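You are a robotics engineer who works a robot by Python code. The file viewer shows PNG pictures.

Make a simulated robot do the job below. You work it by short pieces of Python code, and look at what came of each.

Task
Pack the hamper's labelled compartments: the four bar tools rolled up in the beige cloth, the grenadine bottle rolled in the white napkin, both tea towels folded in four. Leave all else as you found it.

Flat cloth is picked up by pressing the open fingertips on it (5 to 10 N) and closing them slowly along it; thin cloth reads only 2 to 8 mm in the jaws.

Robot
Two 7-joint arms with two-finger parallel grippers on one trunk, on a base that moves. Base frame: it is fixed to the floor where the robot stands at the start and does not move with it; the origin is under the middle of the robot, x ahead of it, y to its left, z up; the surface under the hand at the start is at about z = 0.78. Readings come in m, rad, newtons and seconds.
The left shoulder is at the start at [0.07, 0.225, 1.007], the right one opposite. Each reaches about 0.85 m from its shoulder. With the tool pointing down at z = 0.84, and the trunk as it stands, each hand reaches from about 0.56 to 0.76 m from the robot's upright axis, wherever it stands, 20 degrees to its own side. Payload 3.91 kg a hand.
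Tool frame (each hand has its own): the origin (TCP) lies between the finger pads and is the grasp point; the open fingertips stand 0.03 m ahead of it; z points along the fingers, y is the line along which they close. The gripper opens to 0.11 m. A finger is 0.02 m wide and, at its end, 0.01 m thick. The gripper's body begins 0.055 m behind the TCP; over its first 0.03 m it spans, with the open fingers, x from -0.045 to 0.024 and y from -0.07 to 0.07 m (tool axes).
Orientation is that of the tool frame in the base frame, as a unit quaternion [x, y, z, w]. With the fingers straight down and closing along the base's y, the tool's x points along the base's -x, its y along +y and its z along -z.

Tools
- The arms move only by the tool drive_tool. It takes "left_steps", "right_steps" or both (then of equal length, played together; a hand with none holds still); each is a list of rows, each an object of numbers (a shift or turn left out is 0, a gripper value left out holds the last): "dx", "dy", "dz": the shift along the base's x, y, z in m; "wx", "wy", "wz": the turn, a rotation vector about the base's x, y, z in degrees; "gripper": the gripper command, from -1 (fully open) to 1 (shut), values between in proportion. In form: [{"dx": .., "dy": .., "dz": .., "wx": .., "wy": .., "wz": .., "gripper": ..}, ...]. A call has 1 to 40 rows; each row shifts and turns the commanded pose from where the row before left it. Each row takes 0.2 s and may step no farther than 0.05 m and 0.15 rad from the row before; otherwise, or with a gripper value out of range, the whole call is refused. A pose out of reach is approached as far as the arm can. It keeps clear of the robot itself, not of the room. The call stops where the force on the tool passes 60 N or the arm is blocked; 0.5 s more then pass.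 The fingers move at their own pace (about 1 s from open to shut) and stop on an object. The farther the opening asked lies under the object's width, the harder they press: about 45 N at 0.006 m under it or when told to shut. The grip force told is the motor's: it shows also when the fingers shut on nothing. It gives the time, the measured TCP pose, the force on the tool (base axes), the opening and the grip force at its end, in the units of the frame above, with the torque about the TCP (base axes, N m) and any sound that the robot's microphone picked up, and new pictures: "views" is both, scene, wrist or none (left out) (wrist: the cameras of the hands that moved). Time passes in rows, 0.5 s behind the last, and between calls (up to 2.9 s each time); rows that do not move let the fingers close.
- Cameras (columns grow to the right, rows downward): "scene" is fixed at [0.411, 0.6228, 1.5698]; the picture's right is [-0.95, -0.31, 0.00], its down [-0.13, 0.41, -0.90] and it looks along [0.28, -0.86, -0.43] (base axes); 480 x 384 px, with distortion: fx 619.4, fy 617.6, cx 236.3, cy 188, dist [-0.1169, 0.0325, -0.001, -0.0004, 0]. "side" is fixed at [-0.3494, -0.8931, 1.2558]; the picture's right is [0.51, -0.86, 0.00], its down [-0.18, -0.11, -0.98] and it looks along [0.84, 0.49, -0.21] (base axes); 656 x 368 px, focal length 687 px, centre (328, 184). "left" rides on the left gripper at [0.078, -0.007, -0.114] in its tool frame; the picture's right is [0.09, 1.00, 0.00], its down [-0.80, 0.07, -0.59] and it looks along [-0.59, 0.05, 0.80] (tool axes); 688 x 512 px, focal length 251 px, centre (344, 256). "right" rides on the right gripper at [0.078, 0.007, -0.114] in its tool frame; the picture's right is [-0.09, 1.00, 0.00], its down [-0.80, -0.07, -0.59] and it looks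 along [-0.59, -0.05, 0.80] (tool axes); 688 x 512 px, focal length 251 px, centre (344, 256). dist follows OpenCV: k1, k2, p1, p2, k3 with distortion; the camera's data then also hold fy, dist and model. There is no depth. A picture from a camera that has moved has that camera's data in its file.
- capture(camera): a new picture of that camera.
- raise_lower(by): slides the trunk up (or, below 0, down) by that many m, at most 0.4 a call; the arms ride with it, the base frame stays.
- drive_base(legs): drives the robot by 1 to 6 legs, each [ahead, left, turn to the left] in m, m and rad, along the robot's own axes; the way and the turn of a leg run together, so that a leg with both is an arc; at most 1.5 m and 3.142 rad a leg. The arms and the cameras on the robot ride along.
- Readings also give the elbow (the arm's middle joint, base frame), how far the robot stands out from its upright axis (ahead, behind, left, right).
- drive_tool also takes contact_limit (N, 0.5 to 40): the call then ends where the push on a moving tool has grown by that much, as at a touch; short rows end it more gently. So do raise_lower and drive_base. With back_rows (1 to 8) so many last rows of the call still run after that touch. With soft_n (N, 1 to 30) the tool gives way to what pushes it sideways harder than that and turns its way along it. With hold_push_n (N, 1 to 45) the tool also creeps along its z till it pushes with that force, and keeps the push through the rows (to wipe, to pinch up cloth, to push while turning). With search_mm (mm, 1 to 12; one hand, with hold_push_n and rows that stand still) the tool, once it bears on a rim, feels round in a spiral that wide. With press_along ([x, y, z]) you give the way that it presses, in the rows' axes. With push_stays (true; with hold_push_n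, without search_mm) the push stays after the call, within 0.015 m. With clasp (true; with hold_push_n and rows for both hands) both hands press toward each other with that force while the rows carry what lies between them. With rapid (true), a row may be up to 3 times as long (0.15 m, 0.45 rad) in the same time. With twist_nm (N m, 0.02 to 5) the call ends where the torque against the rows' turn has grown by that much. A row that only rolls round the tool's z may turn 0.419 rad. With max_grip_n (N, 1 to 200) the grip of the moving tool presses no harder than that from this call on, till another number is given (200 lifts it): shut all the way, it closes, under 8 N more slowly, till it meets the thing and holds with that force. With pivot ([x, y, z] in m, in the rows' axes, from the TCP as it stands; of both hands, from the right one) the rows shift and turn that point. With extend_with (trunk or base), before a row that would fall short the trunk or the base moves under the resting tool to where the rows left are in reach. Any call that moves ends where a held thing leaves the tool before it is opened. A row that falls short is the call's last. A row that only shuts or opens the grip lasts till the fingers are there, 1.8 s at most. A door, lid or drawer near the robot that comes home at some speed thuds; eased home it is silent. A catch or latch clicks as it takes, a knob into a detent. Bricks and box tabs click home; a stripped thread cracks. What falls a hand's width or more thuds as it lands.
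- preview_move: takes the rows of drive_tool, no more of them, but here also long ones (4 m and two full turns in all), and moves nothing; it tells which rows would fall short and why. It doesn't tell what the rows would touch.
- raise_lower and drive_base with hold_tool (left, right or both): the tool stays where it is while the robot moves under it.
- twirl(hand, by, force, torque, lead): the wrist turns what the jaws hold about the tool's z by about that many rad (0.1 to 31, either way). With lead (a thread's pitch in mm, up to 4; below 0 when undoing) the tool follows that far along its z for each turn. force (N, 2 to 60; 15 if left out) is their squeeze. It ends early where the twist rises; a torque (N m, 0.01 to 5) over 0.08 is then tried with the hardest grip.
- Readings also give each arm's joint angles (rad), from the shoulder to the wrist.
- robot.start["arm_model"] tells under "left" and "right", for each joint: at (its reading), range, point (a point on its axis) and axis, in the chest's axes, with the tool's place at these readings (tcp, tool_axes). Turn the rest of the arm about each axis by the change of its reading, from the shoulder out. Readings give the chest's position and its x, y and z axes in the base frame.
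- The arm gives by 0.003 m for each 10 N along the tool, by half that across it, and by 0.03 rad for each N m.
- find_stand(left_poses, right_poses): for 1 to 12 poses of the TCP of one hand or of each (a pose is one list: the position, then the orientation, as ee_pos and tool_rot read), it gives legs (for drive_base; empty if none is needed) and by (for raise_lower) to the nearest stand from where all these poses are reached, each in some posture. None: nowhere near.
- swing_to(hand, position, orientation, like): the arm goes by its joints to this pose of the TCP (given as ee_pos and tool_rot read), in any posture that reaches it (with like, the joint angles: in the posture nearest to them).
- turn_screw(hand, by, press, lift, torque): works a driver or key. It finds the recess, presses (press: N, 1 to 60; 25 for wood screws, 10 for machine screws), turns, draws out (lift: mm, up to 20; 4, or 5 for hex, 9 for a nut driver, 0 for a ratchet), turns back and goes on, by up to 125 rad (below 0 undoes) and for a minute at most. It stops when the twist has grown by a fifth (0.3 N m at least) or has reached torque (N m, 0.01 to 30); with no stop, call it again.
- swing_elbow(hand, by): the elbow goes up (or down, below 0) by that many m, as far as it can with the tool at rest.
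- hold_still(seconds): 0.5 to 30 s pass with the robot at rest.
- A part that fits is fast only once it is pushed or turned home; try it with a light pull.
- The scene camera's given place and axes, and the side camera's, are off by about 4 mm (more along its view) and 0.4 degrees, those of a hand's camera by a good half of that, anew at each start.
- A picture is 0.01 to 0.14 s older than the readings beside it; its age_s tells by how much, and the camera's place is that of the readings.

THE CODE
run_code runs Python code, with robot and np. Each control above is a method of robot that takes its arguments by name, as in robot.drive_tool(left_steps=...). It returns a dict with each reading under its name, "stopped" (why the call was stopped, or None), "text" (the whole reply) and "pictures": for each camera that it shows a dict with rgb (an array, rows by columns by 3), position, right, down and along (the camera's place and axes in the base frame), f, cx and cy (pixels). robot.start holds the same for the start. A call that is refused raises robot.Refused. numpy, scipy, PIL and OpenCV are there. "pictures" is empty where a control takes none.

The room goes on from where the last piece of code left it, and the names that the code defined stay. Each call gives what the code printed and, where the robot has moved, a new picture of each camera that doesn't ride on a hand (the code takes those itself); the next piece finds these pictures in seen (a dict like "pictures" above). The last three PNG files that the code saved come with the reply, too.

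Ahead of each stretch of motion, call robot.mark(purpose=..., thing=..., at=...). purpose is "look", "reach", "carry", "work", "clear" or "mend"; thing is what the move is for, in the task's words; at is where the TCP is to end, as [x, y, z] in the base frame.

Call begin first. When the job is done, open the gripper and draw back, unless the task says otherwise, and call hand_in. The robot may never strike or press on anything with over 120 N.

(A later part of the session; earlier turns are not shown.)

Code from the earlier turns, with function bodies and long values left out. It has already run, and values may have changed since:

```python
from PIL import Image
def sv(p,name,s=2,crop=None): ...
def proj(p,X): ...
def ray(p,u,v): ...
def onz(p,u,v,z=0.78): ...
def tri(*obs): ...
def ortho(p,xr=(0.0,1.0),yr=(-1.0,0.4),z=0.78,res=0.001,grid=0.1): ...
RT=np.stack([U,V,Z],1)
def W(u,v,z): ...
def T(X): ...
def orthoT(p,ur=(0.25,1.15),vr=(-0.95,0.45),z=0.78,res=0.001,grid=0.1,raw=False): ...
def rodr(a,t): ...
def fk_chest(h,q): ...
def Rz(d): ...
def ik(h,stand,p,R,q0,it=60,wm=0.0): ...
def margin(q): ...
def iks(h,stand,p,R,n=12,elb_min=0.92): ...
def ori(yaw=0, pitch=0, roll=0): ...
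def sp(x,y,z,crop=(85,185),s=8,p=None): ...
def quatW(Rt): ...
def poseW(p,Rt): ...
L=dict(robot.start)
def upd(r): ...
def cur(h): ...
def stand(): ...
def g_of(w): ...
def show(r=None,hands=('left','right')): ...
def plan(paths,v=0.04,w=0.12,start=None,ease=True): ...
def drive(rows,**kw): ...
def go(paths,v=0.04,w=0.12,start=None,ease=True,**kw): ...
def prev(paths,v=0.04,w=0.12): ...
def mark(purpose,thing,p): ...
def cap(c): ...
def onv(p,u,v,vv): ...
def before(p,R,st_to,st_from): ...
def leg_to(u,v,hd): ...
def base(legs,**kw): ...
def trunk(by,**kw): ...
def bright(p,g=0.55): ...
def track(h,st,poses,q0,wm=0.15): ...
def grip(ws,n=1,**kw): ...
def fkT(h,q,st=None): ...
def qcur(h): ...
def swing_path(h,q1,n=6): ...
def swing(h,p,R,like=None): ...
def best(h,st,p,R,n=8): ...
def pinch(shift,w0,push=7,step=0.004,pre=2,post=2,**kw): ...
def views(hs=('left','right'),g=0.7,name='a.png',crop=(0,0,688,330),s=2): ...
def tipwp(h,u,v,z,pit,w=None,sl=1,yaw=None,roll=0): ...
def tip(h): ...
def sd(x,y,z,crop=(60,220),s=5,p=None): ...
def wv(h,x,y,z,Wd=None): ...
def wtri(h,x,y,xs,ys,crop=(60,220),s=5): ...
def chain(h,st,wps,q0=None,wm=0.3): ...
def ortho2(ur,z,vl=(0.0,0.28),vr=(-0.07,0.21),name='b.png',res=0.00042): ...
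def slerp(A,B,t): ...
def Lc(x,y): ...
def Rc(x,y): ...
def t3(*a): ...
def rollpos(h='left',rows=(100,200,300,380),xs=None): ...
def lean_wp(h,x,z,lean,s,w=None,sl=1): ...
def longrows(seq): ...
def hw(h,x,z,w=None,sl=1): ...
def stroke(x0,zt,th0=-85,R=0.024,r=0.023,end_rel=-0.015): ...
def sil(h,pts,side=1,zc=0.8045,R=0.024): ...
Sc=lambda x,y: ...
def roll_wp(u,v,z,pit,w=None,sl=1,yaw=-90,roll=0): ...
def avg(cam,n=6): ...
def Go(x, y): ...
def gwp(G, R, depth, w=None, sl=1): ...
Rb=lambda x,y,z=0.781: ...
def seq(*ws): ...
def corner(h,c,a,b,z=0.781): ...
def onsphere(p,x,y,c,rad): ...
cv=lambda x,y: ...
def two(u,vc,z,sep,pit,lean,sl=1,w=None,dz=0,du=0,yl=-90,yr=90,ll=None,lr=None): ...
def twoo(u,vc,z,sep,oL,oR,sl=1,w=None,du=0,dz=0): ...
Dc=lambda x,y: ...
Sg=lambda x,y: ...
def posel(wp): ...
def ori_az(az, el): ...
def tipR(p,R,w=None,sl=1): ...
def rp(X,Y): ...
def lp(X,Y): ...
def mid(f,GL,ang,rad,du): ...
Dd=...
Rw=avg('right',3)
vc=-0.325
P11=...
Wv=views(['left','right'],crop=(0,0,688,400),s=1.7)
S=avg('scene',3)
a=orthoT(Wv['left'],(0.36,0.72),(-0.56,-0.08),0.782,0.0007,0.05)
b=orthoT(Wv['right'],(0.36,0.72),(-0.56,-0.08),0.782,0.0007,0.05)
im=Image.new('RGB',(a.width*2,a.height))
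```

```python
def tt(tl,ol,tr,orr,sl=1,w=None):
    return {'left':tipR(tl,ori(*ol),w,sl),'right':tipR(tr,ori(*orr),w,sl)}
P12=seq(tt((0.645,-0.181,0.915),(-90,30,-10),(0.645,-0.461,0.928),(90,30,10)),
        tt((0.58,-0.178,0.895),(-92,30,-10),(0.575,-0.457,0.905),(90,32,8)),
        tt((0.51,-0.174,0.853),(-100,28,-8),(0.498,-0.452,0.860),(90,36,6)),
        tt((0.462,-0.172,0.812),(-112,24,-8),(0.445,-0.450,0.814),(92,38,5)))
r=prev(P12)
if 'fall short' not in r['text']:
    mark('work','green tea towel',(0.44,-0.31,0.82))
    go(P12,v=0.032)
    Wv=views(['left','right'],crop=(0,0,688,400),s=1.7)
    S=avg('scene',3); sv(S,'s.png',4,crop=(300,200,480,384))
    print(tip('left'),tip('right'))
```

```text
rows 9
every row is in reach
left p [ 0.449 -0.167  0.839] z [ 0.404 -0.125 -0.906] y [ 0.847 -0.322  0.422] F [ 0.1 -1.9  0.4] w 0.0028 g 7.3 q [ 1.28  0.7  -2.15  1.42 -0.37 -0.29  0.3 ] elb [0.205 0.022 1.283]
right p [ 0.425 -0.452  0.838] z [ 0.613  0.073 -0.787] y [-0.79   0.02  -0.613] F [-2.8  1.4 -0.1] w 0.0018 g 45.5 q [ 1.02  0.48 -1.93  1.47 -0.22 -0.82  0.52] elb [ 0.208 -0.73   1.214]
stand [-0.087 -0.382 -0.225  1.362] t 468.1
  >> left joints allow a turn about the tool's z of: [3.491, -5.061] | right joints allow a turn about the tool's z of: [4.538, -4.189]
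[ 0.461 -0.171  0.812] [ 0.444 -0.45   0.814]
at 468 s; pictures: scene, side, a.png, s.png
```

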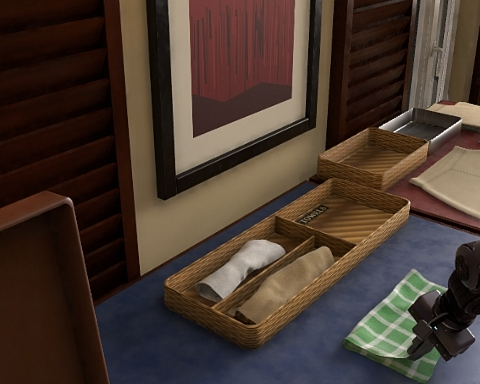

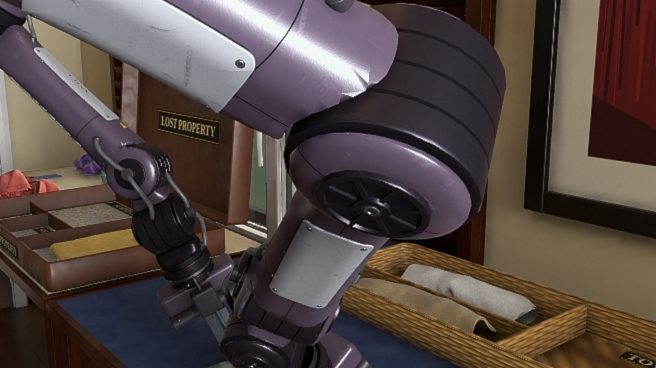

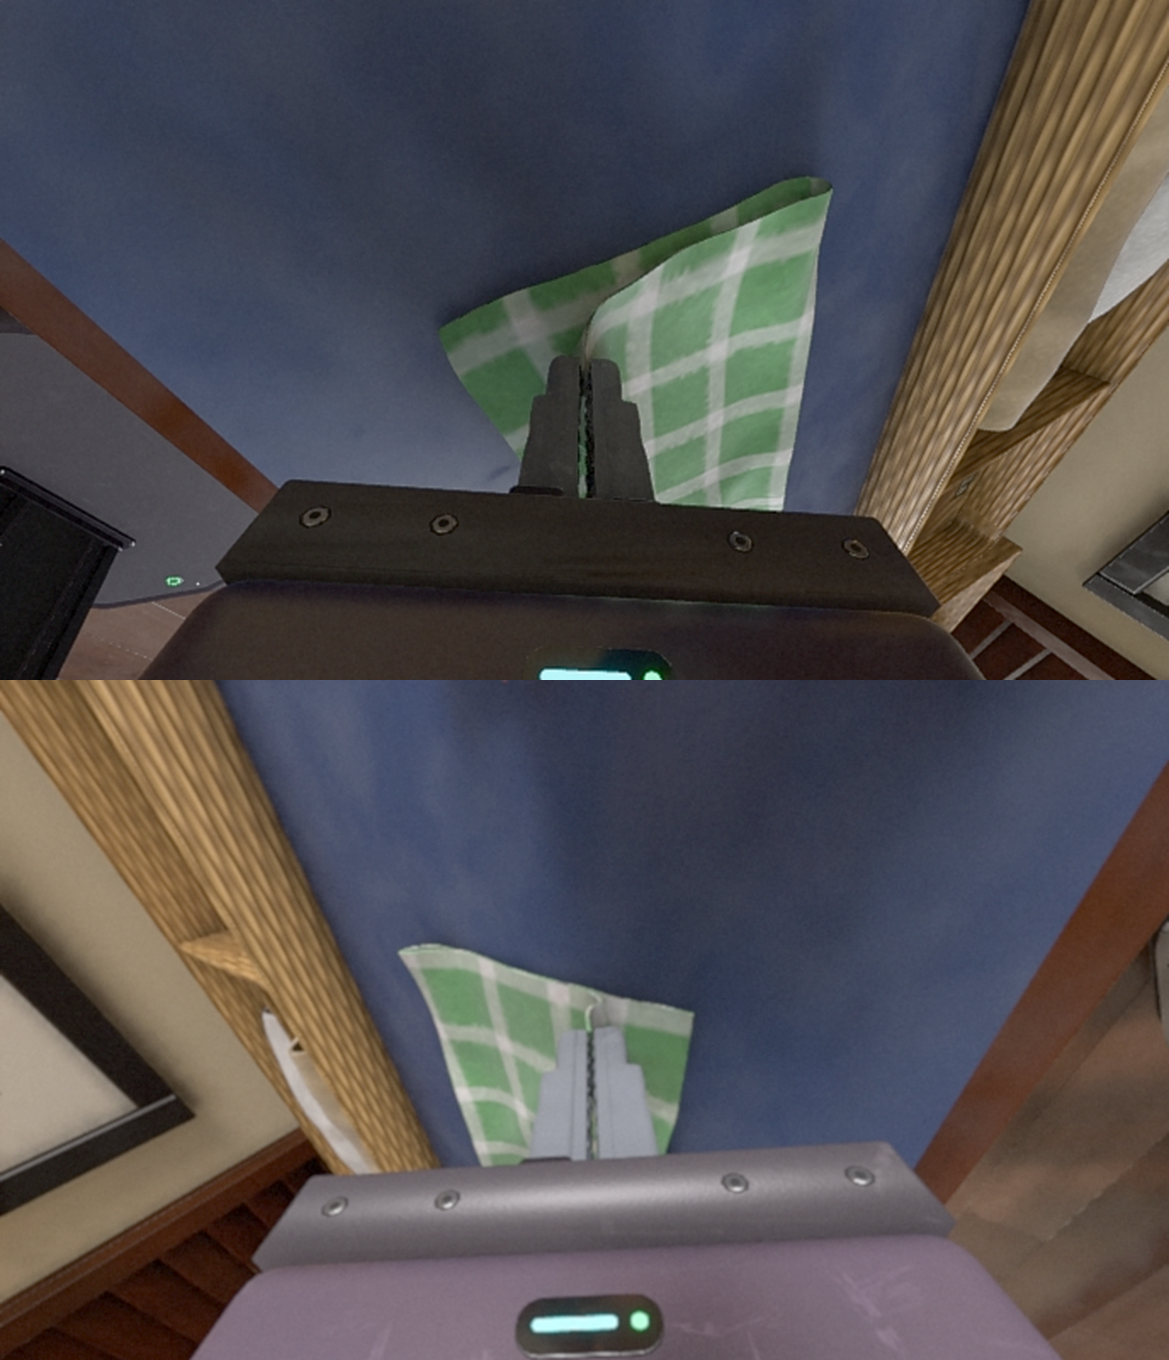

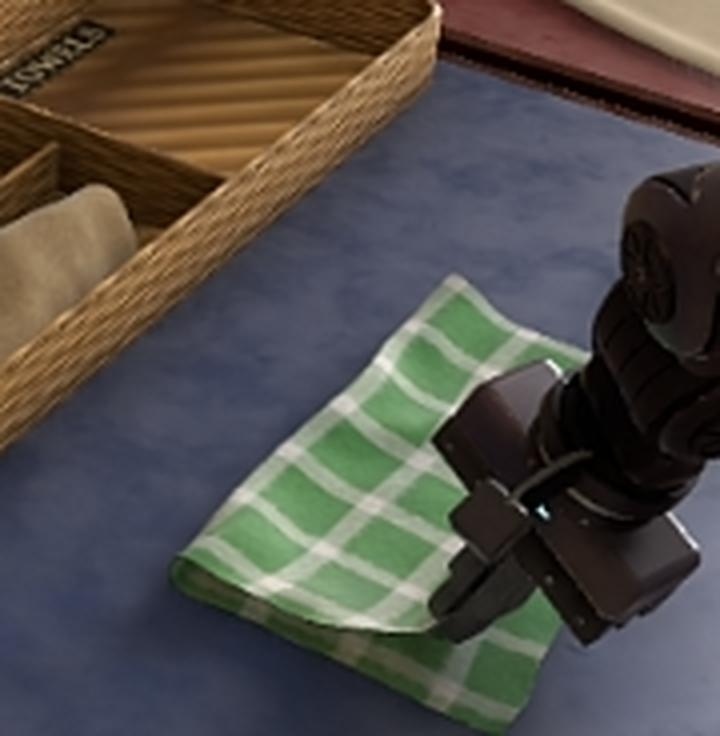

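```python
Ec=T(onz(Wv['left'],438/1.7,330/1.7,0.781)); Dc=T(onz(Wv['right'],694/1.7,333/1.7,0.781)); print(Ec,Dc)
tl=np.array([Ec[0]+0.028,Ec[1]-0.027,0.789]); tr=np.array([Dc[0]+0.021,Dc[1]+0.010,0.792])
P13=seq(tt(tl,(-122,20,-8),tr,(93,38,5),sl=1.3))
r=prev(P13)
if 'fall short' not in r['text']:
    go(P13,v=0.025)
    print(tip('left'),tip('right'))
    Wv=views(['left','right'],crop=(0,0,688,400),s=1.7)
```

```text
[ 0.42  -0.145  0.781] [ 0.417 -0.458  0.781]
rows 4
every row is in reach
left p [ 0.438 -0.168  0.818] z [ 0.346 -0.136 -0.928] y [ 0.797 -0.48   0.367] F [-0.7 -1.6 -1.9] w 0.0028 g 6.8 q [ 1.24  0.66 -2.14  1.36 -0.4  -0.23  0.13] elb [0.207 0.014 1.272]
right p [ 0.419 -0.45   0.817] z [ 0.623  0.066 -0.78 ] y [-0.781 -0.002 -0.624] F [-2.5  0.9  2. ] w 0.0018 g 45.1 q [ 1.    0.44 -1.98  1.41 -0.15 -0.82  0.49] elb [ 0.208 -0.718  1.204]
stand [-0.088 -0.382 -0.225  1.362] t 469.4
  >> left joints allow a turn about the tool's z of: [3.316, -5.236] | right joints allow a turn about the tool's z of: [4.538, -4.189]
[ 0.449 -0.172  0.79 ] [ 0.438 -0.448  0.793]
at 469 s; pictures: scene, side, a.png
```

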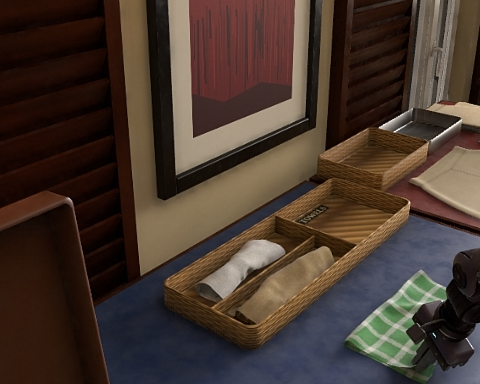

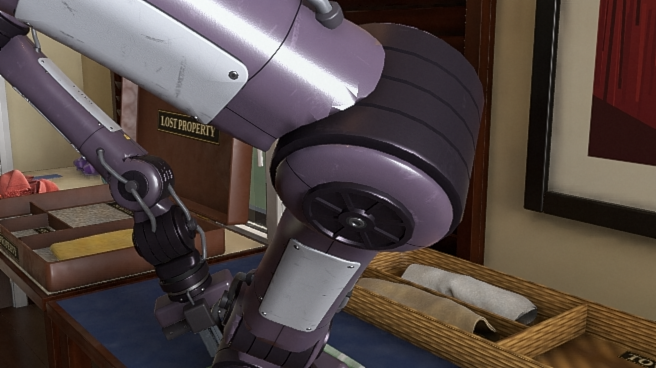

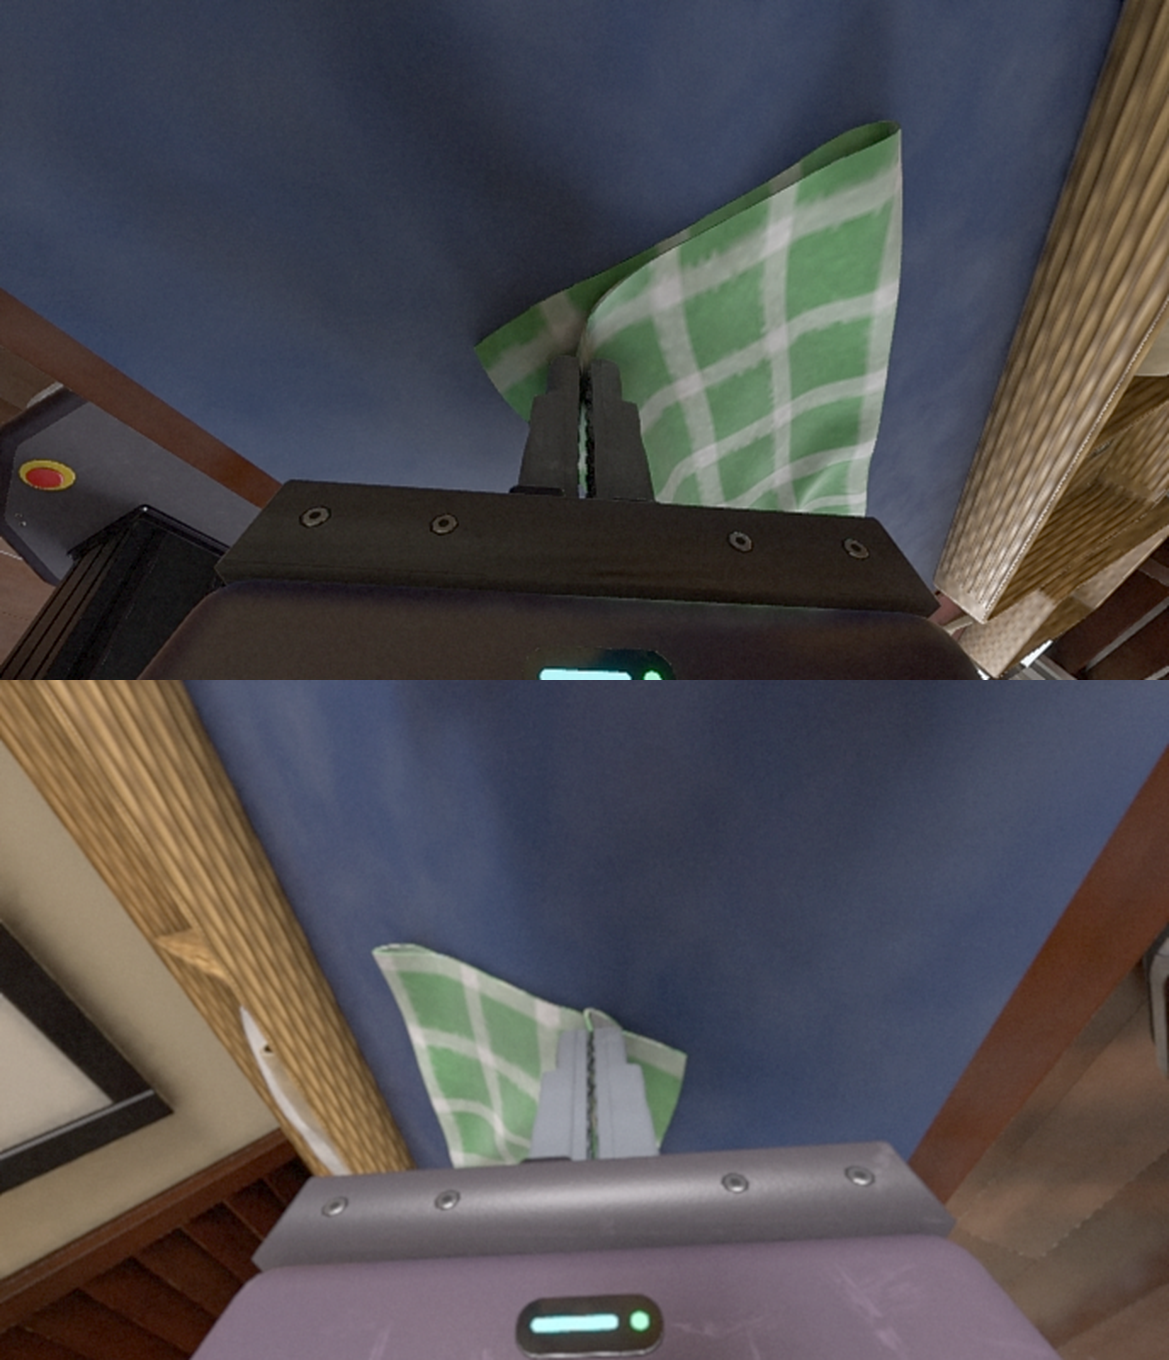

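```python
pl,Rl=cur('left'); pr,Rr=cur('right')
P14={'left':[(pl+[-0.002,0.002,0.002],Rl,0.016,1),(pl+[-0.012,0.008,0.022],Rl,0.022,2),(pl+[-0.02,0.0,0.08],Rl,0.035,1)],
     'right':[(pr+[-0.006,0.0,0.005],Rr,0.014,1),(pr+[-0.028,-0.003,0.022],Rr,0.018,2),(pr+[-0.03,0.0,0.085],Rr,0.035,1)]}
mark('clear','green tea towel',(0.41,-0.31,0.90))
d=RT@np.array([-0.005,0,0.003])
r=drive({'left':[{'dz':0.001,'gripper':g_of(0.016)},{'dx':0.0},{'dx':0.0}],'right':[{'dx':float(d[0]),'dy':float(d[1]),'dz':0.004,'gripper':g_of(0.014)},{'dx':0.0},{'dx':0.0}]}); show(r,('left','right'))
go({h:P14[h][1:] for h in P14})
Wv=views(['left','right'],crop=(0,0,688,400),s=1.7)
S=avg('scene',3); sv(S,'s.png',4,crop=(300,200,480,384))
```

```text
left p [ 0.438 -0.169  0.819] z [ 0.346 -0.136 -0.928] y [ 0.797 -0.48   0.367] F [-0.3 -1.1 -2. ] w 0.0157 g 0.1 q [ 1.24  0.66 -2.14  1.36 -0.4  -0.23  0.14] elb [0.206 0.014 1.272]
right p [ 0.415 -0.45   0.819] z [ 0.616  0.065 -0.785] y [-0.787 -0.002 -0.618] F [-1.9  0.6  0.2] w 0.0136 g 0.0 q [ 1.    0.45 -1.98  1.44 -0.17 -0.83  0.5 ] elb [ 0.206 -0.722  1.205]
stand [-0.087 -0.382 -0.111  1.362] t 470.3
  >> left joints allow a turn about the tool's z of: [3.316, -5.236] | right joints allow a turn about the tool's z of: [4.538, -4.189]
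left p [ 0.418 -0.168  0.898] z [ 0.344 -0.137 -0.929] y [ 0.797 -0.479  0.367] F [-0.9 -0.8 -1.1] w 0.0336 g 0.1 q [ 1.41  0.84 -2.1   1.66 -0.56 -0.31  0.18] elb [0.185 0.054 1.317]
right p [ 0.389 -0.451  0.902] z [ 0.621  0.066 -0.781] y [-0.783 -0.002 -0.622] F [-2.9  0.4 -0.1] w 0.0357 g 0.0 q [ 1.06  0.61 -1.85  1.77 -0.38 -0.99  0.57] elb [ 0.199 -0.764  1.232]
stand [-0.088 -0.382 -0.225  1.361] t 472.3
  >> left joints allow a turn about the tool's z of: [3.316, -3.142] | right joints allow a turn about the tool's z of: [4.712, -4.363]
at 472 s; pictures: scene, side, a.png, s.png
```

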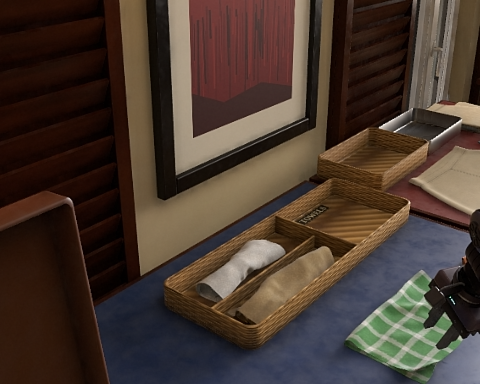

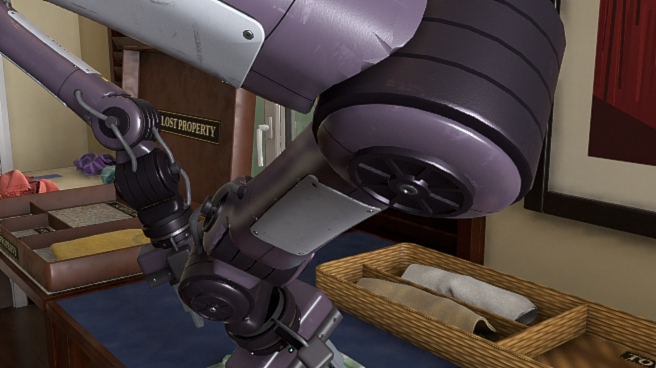

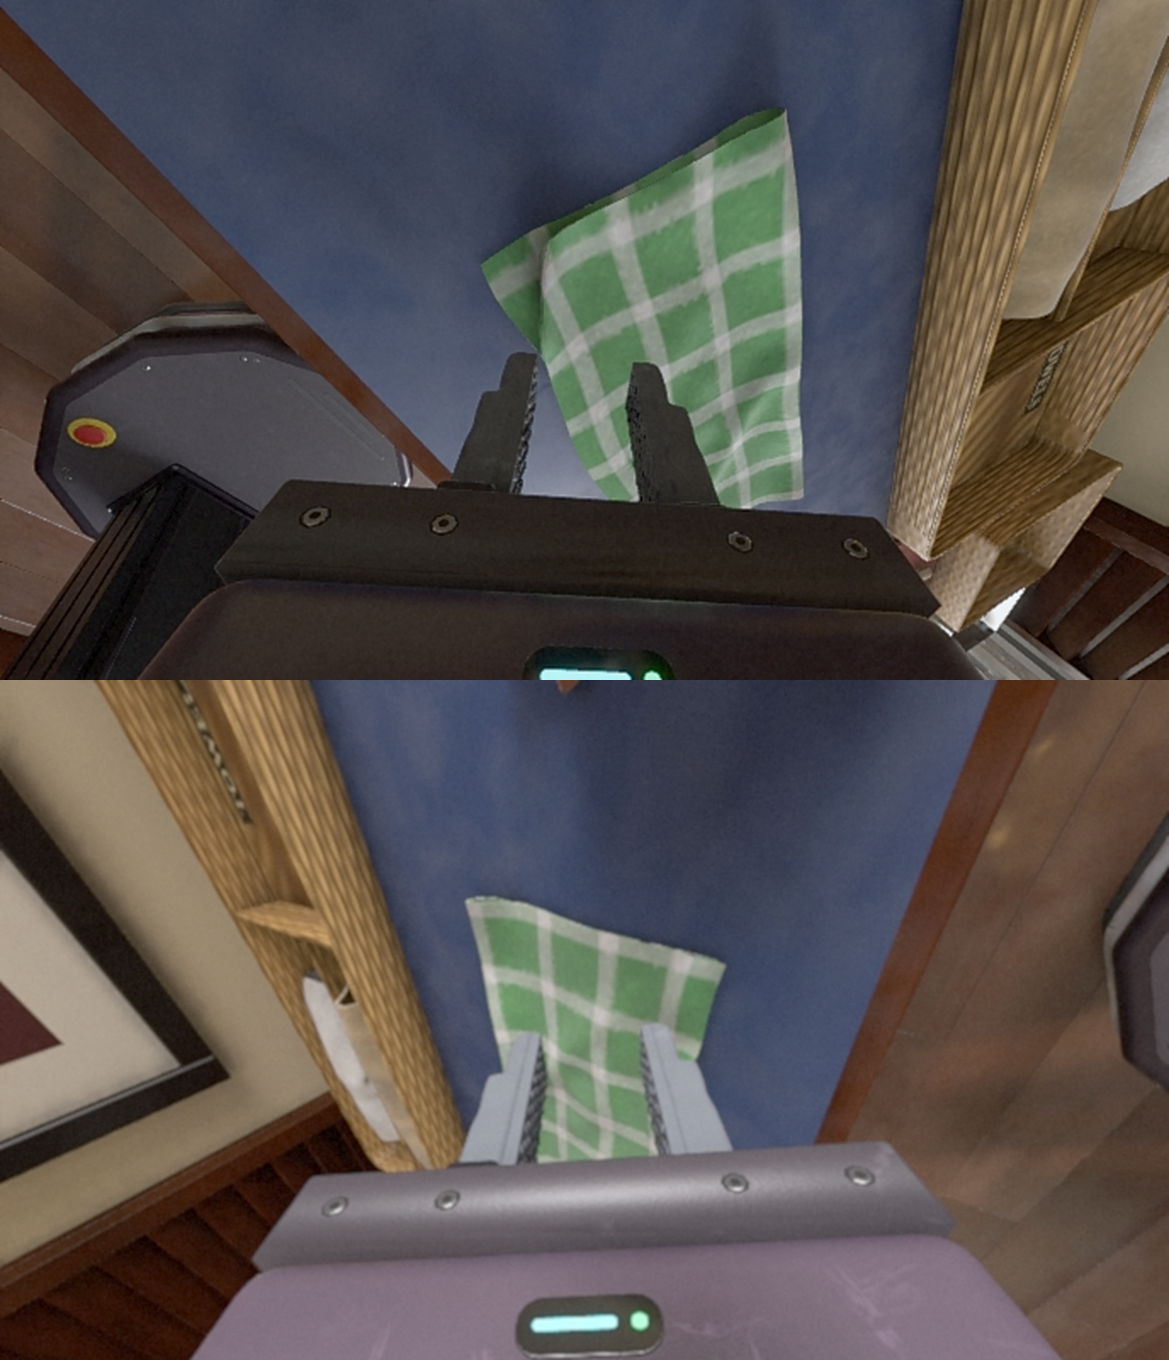

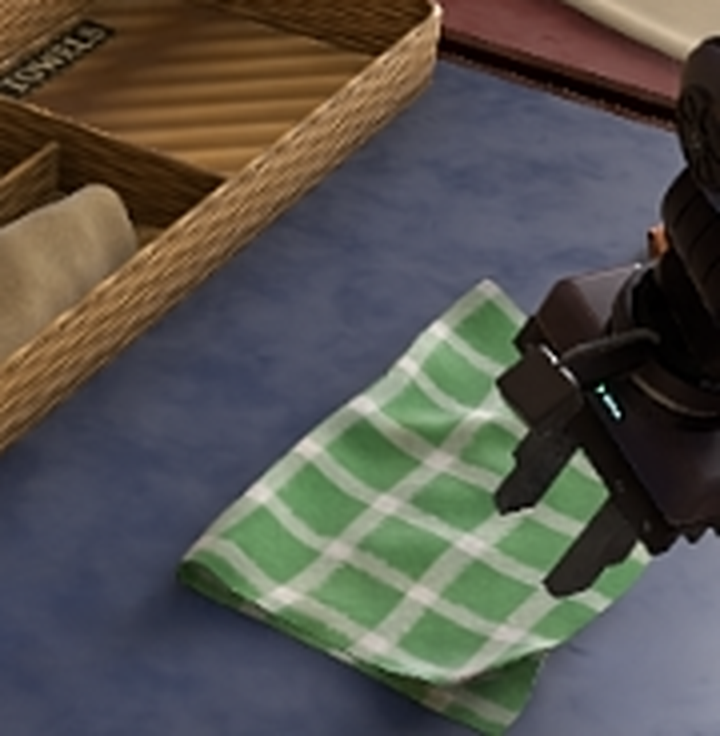

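```python
Wv={h:avg(h,3) for h in ('left','right')}
a=orthoT(Wv['left'],(0.38,0.64),(-0.50,-0.10),0.783,0.0005,0.05); b=orthoT(Wv['right'],(0.38,0.64),(-0.50,-0.10),0.783,0.0005,0.05)
im=Image.new('RGB',(a.width,a.height*2)); im.paste(a,(0,0)); im.paste(b,(0,a.height)); im=Image.fromarray((255*(np.asarray(im)/255.)**0.7).astype(np.uint8)); im.save('o.png')
ql=np.array(L['left_joint angles']); qr=np.array(L['right_joint angles'])
def chk(stand_,poses,q0):
    out=[]; q=dict(q0)
    for w in poses:
        e=[]
        for h in ('left','right'):
            q[h],er,_=ik(h,stand_,w[h][0],w[h][1],q[h],it=40,wm=0.15); e.append(er)
        out.append(max(e))
    return np.array(out)
vcT=-0.565
lay=[two(0.74,vcT,1.10,0.15,22,12),two(0.82,vcT,1.02,0.15,22,12),two(0.925,vcT,0.93,0.15,32,12),two(0.84,vcT,0.87,0.15,25,12),two(0.775,vcT,0.805,0.15,15,12)]
pin=[{'left':tipwp('left',0.435,-0.445,0.779,0,yaw=0),'right':tipwp('right',0.58,-0.445,0.779,0,yaw=180)}]
q0={'left':np.array([1.3,0.2,-2.0,1.0,-0.7,0,1.2]),'right':np.array([1.2,0.3,-1.6,1.0,-0.8,-0.2,0.6])}
res=[]
for u in (0.12,0.16,0.2,0.23):
  for v in (-0.40,-0.45,-0.5,-0.55):
    if np.hypot(u-0.37,v+0.72)<0.305: continue
    for hd in (0,-10,-20):
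      for z in (1.36,1.28):
        s=(u,v,hd,z); e=chk(s,lay,q0); e2=chk(s,pin,{'left':q0['left']+[0,0,0,0,0,0,1.2],'right':q0['right']+[0,0,0,0,0,0,-1.5]})
        res.append((e.max(),s,e.round(3),e2.round(3)))
for r_ in sorted(res,key=lambda x:x[0])[:30]: print(r_[1:])
```

```text
((0.23, -0.4, -10, 1.28), array([0., 0., 0., 0., 0.]), array([0.032]))
((0.23, -0.4, -10, 1.36), array([0., 0., 0., 0., 0.]), array([0.]))
((0.2, -0.4, -10, 1.28), array([0., 0., 0., 0., 0.]), array([0.028]))
((0.2, -0.45, -10, 1.28), array([0., 0., 0., 0., 0.]), array([0.021]))
((0.23, -0.4, 0, 1.28), array([0., 0., 0., 0., 0.]), array([0.028]))
((0.2, -0.45, 0, 1.28), array([0., 0., 0., 0., 0.]), array([0.016]))
((0.23, -0.4, -20, 1.28), array([0., 0., 0., 0., 0.]), array([0.031]))
((0.2, -0.45, -10, 1.36), array([0., 0., 0., 0., 0.]), array([0.]))
((0.2, -0.4, -10, 1.36), array([0., 0., 0., 0., 0.]), array([0.]))
((0.23, -0.4, 0, 1.36), array([0., 0., 0., 0., 0.]), array([0.]))
((0.2, -0.45, 0, 1.36), array([0., 0., 0., 0., 0.]), array([0.]))
((0.23, -0.4, -20, 1.36), array([0., 0., 0., 0., 0.]), array([0.]))
((0.16, -0.4, -10, 1.28), array([0., 0., 0., 0., 0.]), array([0.02]))
((0.2, -0.4, 0, 1.28), array([0., 0., 0., 0., 0.]), array([0.022]))
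((0.16, -0.45, -10, 1.28), array([0., 0., 0., 0., 0.]), array([0.013]))
((0.2, -0.4, -20, 1.28), array([0., 0., 0., 0., 0.]), array([0.03]))
((0.2, -0.45, -20, 1.28), array([0., 0., 0., 0., 0.]), array([0.02]))
((0.16, -0.45, 0, 1.28), array([0.   , 0.   , 0.003, 0.   , 0.   ]), array([0.006]))
((0.2, -0.4, 0, 1.36), array([0.   , 0.   , 0.015, 0.   , 0.   ]), array([0.]))
((0.16, -0.45, -10, 1.36), array([0.   , 0.   , 0.023, 0.   , 0.   ]), array([0.]))
((0.16, -0.4, -10, 1.36), array([0.   , 0.   , 0.024, 0.   , 0.   ]), array([0.]))
((0.2, -0.45, -20, 1.36), array([0.   , 0.   , 0.024, 0.   , 0.   ]), array([0.]))
((0.2, -0.4, -20, 1.36), array([0.   , 0.   , 0.025, 0.   , 0.   ]), array([0.]))
((0.12, -0.5, 0, 1.28), array([0.   , 0.   , 0.027, 0.   , 0.   ]), array([0.]))
((0.16, -0.45, 0, 1.36), array([0.   , 0.   , 0.032, 0.   , 0.   ]), array([0.]))
((0.12, -0.45, -10, 1.28), array([0.   , 0.   , 0.032, 0.   , 0.   ]), array([0.003]))
((0.12, -0.4, -10, 1.28), array([0.   , 0.   , 0.032, 0.   , 0.   ]), array([0.009]))
((0.16, -0.45, -20, 1.28), array([0.   , 0.   , 0.034, 0.   , 0.   ]), array([0.016]))
((0.16, -0.4, -20, 1.28), array([0.   , 0.   , 0.034, 0.   , 0.   ]), array([0.025]))
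((0.12, -0.5, -10, 1.28), array([0.   , 0.   , 0.035, 0.   , 0.   ]), array([0.]))
at 472 s; pictures: o.png
```

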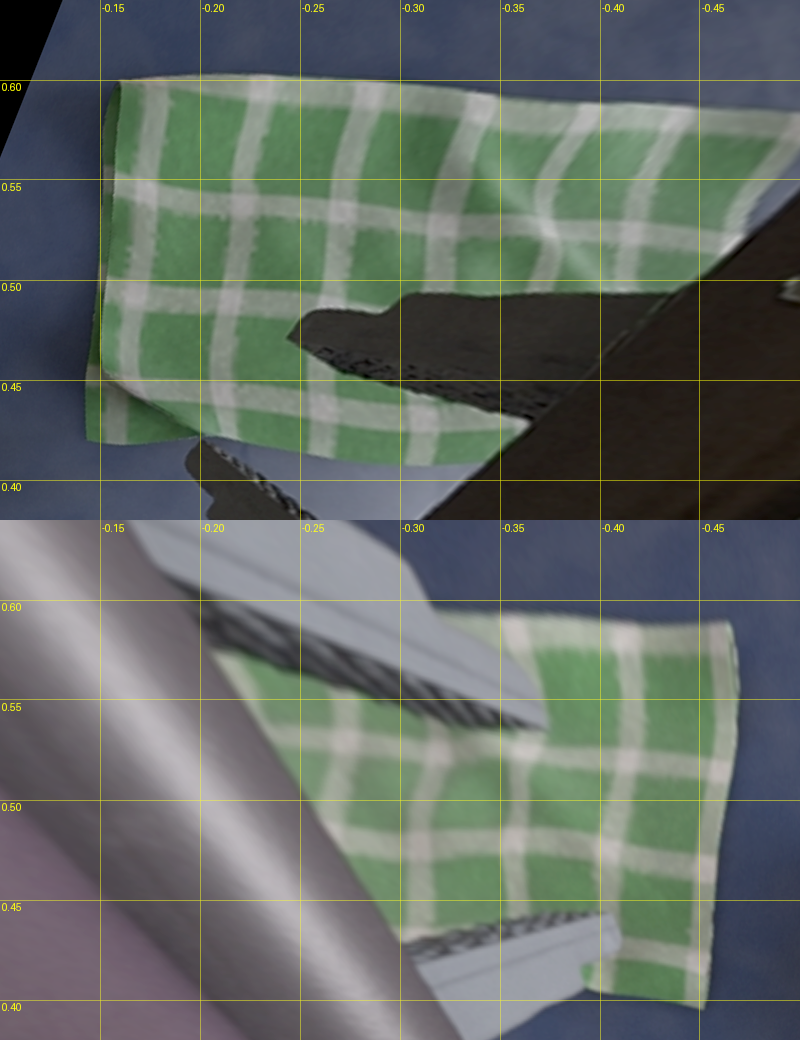

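```python
mark('reach','green tea towel',(0.50,-0.445,0.85))
base([leg_to(0.05,-0.41,0)])
P15={'left':[tipwp('left',0.49,-0.27,0.875,8,0.044,yaw=-65),tipwp('left',0.432,-0.435,0.83,0,0.044,yaw=-6,roll=0)],
     'right':[tipwp('right',0.575,-0.48,0.875,15,0.044,yaw=135),tipwp('right',0.572,-0.45,0.83,0,0.044,yaw=174)]}
r=prev(P15)
```

```text
left p [ 0.56  -0.191  0.897] z [ 0.348 -0.131 -0.928] y [ 0.8   -0.475  0.367] F [-2.2 -0.1  0.6] w 0.0336 g 0.0 q [ 1.41  0.84 -2.1   1.67 -0.56 -0.32  0.18] elb [0.324 0.03  1.317]
right p [ 0.533 -0.474  0.902] z [ 0.619  0.071 -0.782] y [-0.783 -0.01  -0.622] F [-3.1  0.9 -1.1] w 0.0357 g 0.1 q [ 1.06  0.61 -1.85  1.77 -0.38 -0.99  0.57] elb [ 0.345 -0.788  1.232]
stand [ 0.056 -0.409  0.29   1.361] t 474.5
[-0.0913, -0.4029, -0.344] [0.55, 0.26, 0.52, 0.45]
rows 19
every row is in reach
at 475 s; pictures: scene, side
```

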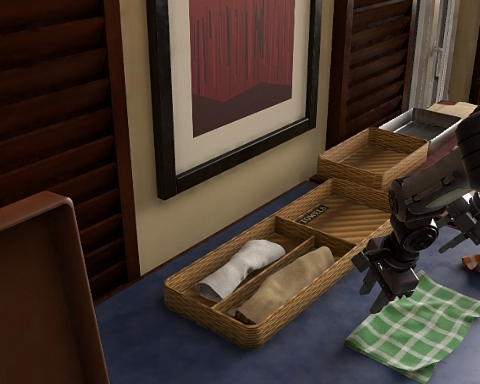

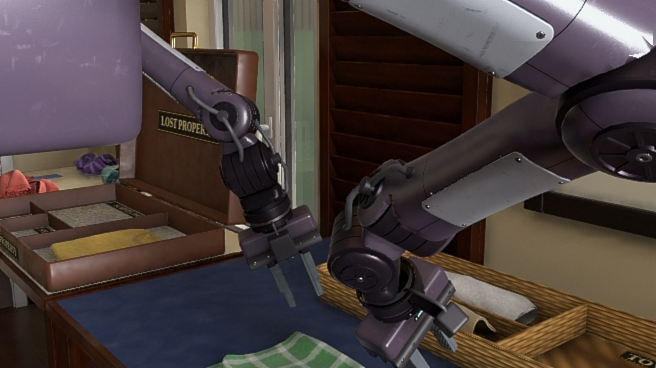

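```python
Pt={'left':P15['left']+[tipwp('left',0.432,-0.435,0.779,0,0.044,yaw=-6)],'right':P15['right']+[tipwp('right',0.572,-0.45,0.779,0,0.044,yaw=174)]}
r=prev(Pt)
if 'fall short' not in r['text']:
    go(P15)
    Wv={h:avg(h,3) for h in ('left','right')}
    views(['left','right'])
    a=orthoT(Wv['left'],(0.37,0.62),(-0.51,-0.34),0.783,0.0003,0.02); b=orthoT(Wv['right'],(0.37,0.62),(-0.51,-0.34),0.785,0.0003,0.02)
    im=Image.new('RGB',(a.width*2,a.height)); im.paste(a,(0,0)); im.paste(b,(a.width,0)); im=Image.fromarray((255*(np.asarray(im)/255.)**0.7).astype(np.uint8)); im.save('o.png')
```

```text
rows 21
every row is in reach
left p [ 0.432 -0.435  0.86 ] z [-0.     0.004 -1.   ] y [0.105 0.994 0.004] F [ 0.4 -0.9  0. ] w 0.0427 g 0.1 q [ 1.    0.13 -1.65  1.35 -1.28 -0.52  2.62] elb [ 0.37  -0.162  1.2  ]
right p [ 0.572 -0.45   0.86 ] z [ 0.002  0.002 -1.   ] y [-0.107 -0.994 -0.002] F [-1.1  0.8  0.3] w 0.0437 g 0.0 q [ 1.25  0.11 -1.91  0.96 -1.08 -0.06 -0.56] elb [ 0.405 -0.645  1.261]
stand [ 0.056 -0.41   0.29   1.362] t 479.4
  >> left joints allow a turn about the tool's z of: [6.109, -0.524] | right joints allow a turn about the tool's z of: [5.411, -1.222]
at 479 s; pictures: scene, side, a.png, o.png
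```

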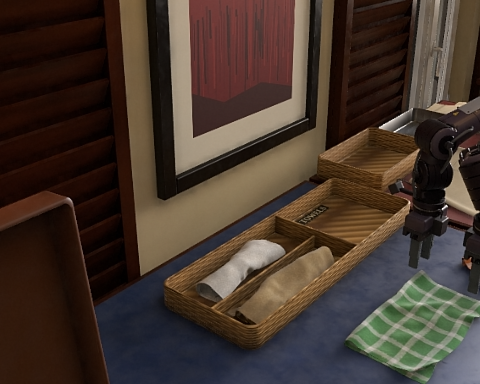

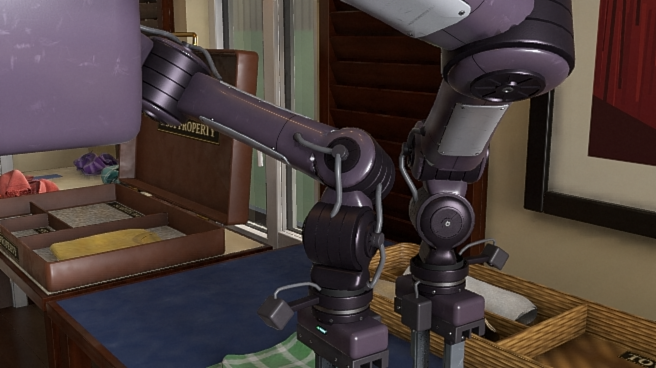

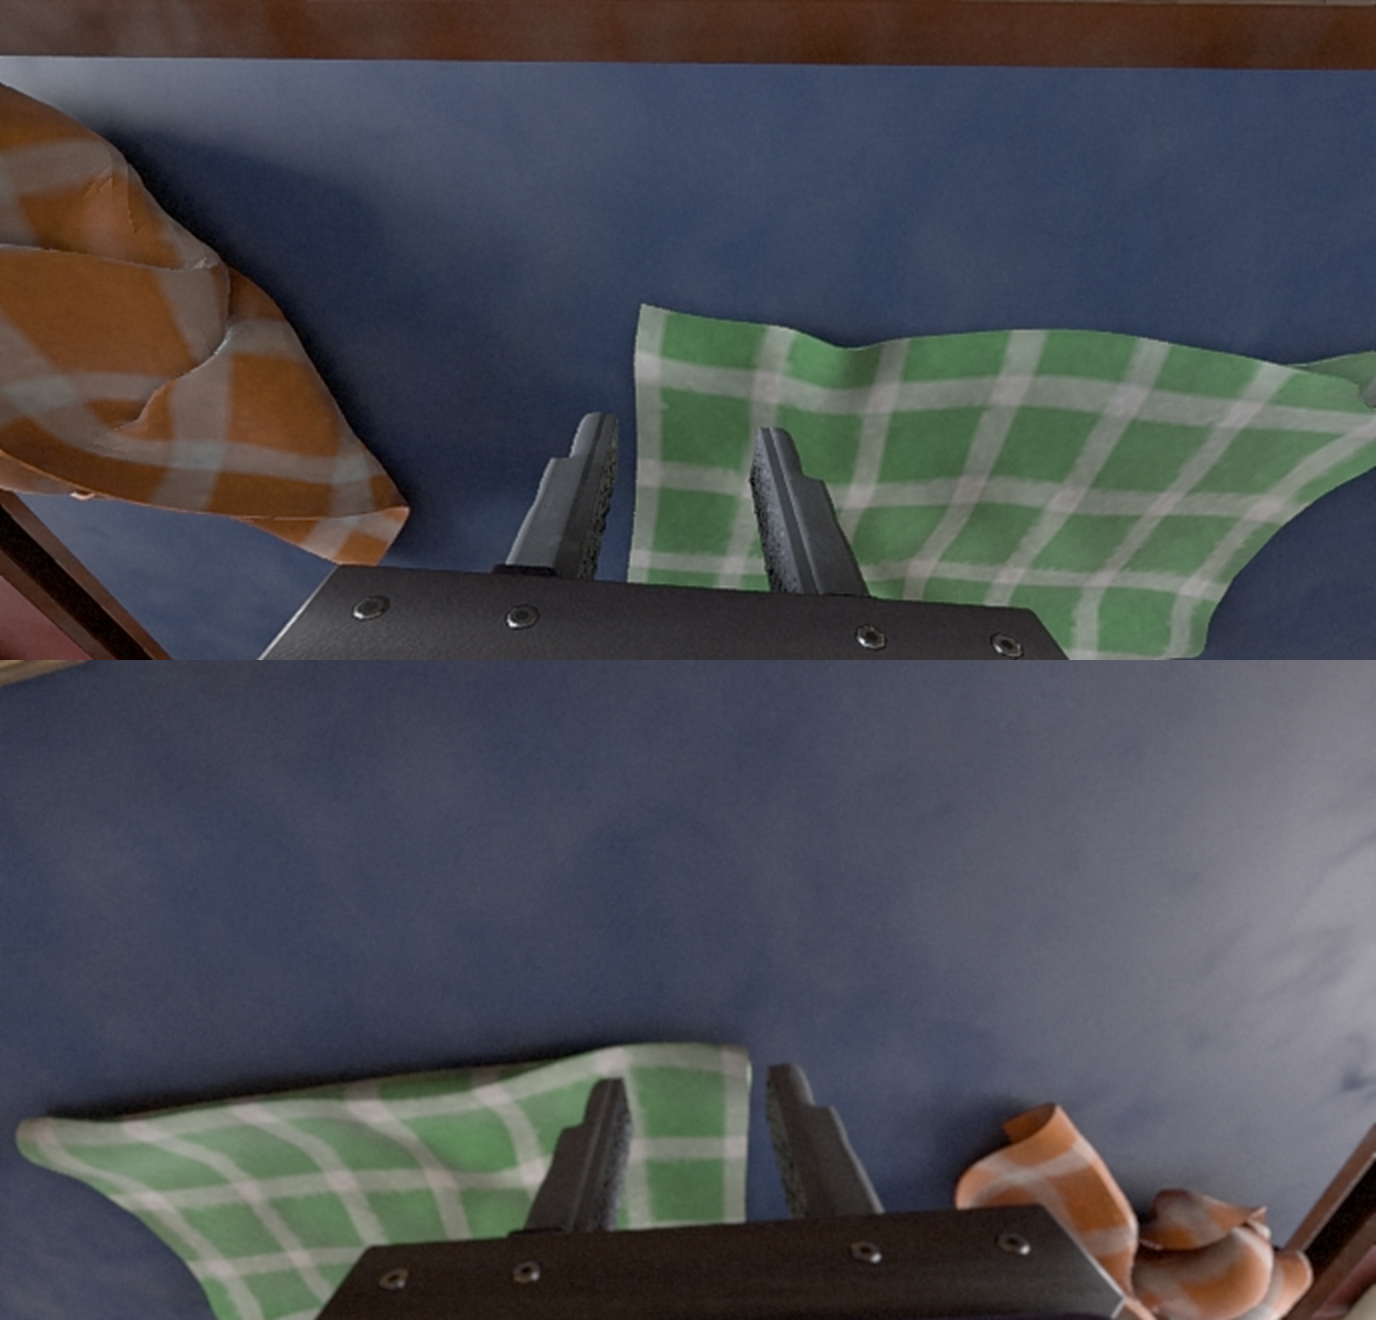

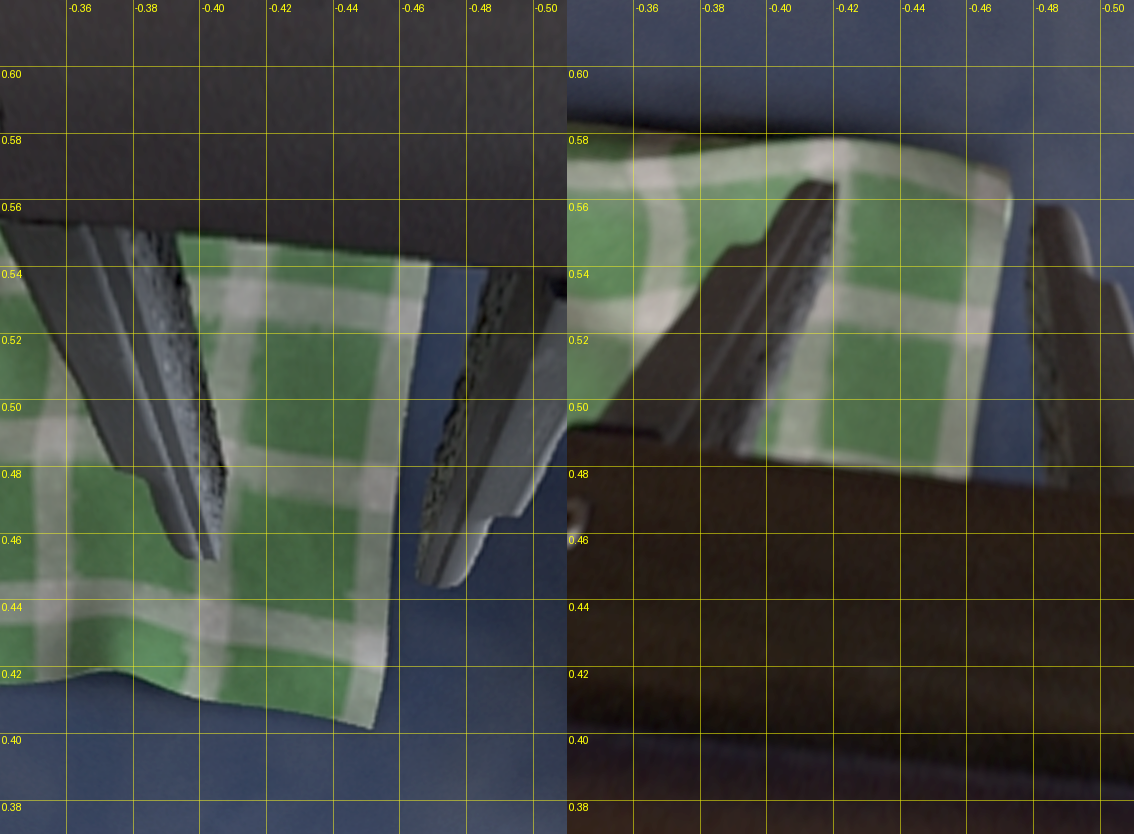

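```python
P16={'left':[tipwp('left',0.432,-0.440,0.80,0,0.044,yaw=-6,roll=3),tipwp('left',0.432,-0.440,0.7845,0,0.044,sl=2,yaw=-6,roll=3)],
     'right':[tipwp('right',0.563,-0.452,0.80,0,0.044,yaw=174,roll=3),tipwp('right',0.563,-0.452,0.7845,0,0.044,sl=2,yaw=174,roll=3)]}
r=prev(P16)
if 'fall short' not in r['text']:
    mark('reach','green tea towel',(0.50,-0.445,0.812))
    go(P16)
    sh=0.016*np.array([0.105,0.994,0])
    pinch({'left':sh,'right':sh},0.044)
    Wv=views(['left','right'])
    print(tip('left'),tip('right'))
```

```text
rows 4
every row is in reach
left p [ 0.432 -0.442  0.814] z [ 0.002  0.049 -0.999] y [0.105 0.993 0.049] F [-0.2 -0.2  0.6] w 0.0427 g 0.1 q [ 0.95  0.03 -1.71  1.14 -1.19 -0.53  2.52] elb [ 0.361 -0.192  1.184]
right p [ 0.563 -0.453  0.814] z [ 0.     0.048 -0.999] y [-0.107 -0.993 -0.048] F [-1.3 -0.3  0. ] w 0.0437 g 0.1 q [ 1.16  0.1  -1.94  0.88 -0.96 -0.04 -0.62] elb [ 0.395 -0.643  1.235]
stand [ 0.056 -0.41   0.29   1.362] t 480.6
  >> left joints allow a turn about the tool's z of: [6.109, -2.793] | right joints allow a turn about the tool's z of: [5.411, -0.698]
left p [ 0.436 -0.428  0.816] z [ 0.006  0.049 -0.999] y [0.103 0.993 0.049] F [ 5.3 -3.2 12.1] w 0.0046 g 22.6 q [ 0.95  0.08 -1.7   1.18 -1.19 -0.53  2.51] elb [ 0.361 -0.179  1.185]
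right p [ 0.564 -0.439  0.812] z [-0.008  0.049 -0.999] y [-0.101 -0.994 -0.048] F [-5.9 -2.2  9.2] w 0.0038 g 11.0 q [ 1.14  0.03 -1.94  0.78 -0.97 -0.02 -0.64] elb [ 0.393 -0.622  1.231]
stand [ 0.054 -0.411  0.29   1.362] t 483.4
  >> left joints allow a turn about the tool's z of: [6.109, -2.967] | right joints allow a turn about the tool's z of: [5.411, -0.698]
[ 0.436 -0.427  0.786] [ 0.563 -0.437  0.782]
at 483 s; pictures: scene, side, a.png
```

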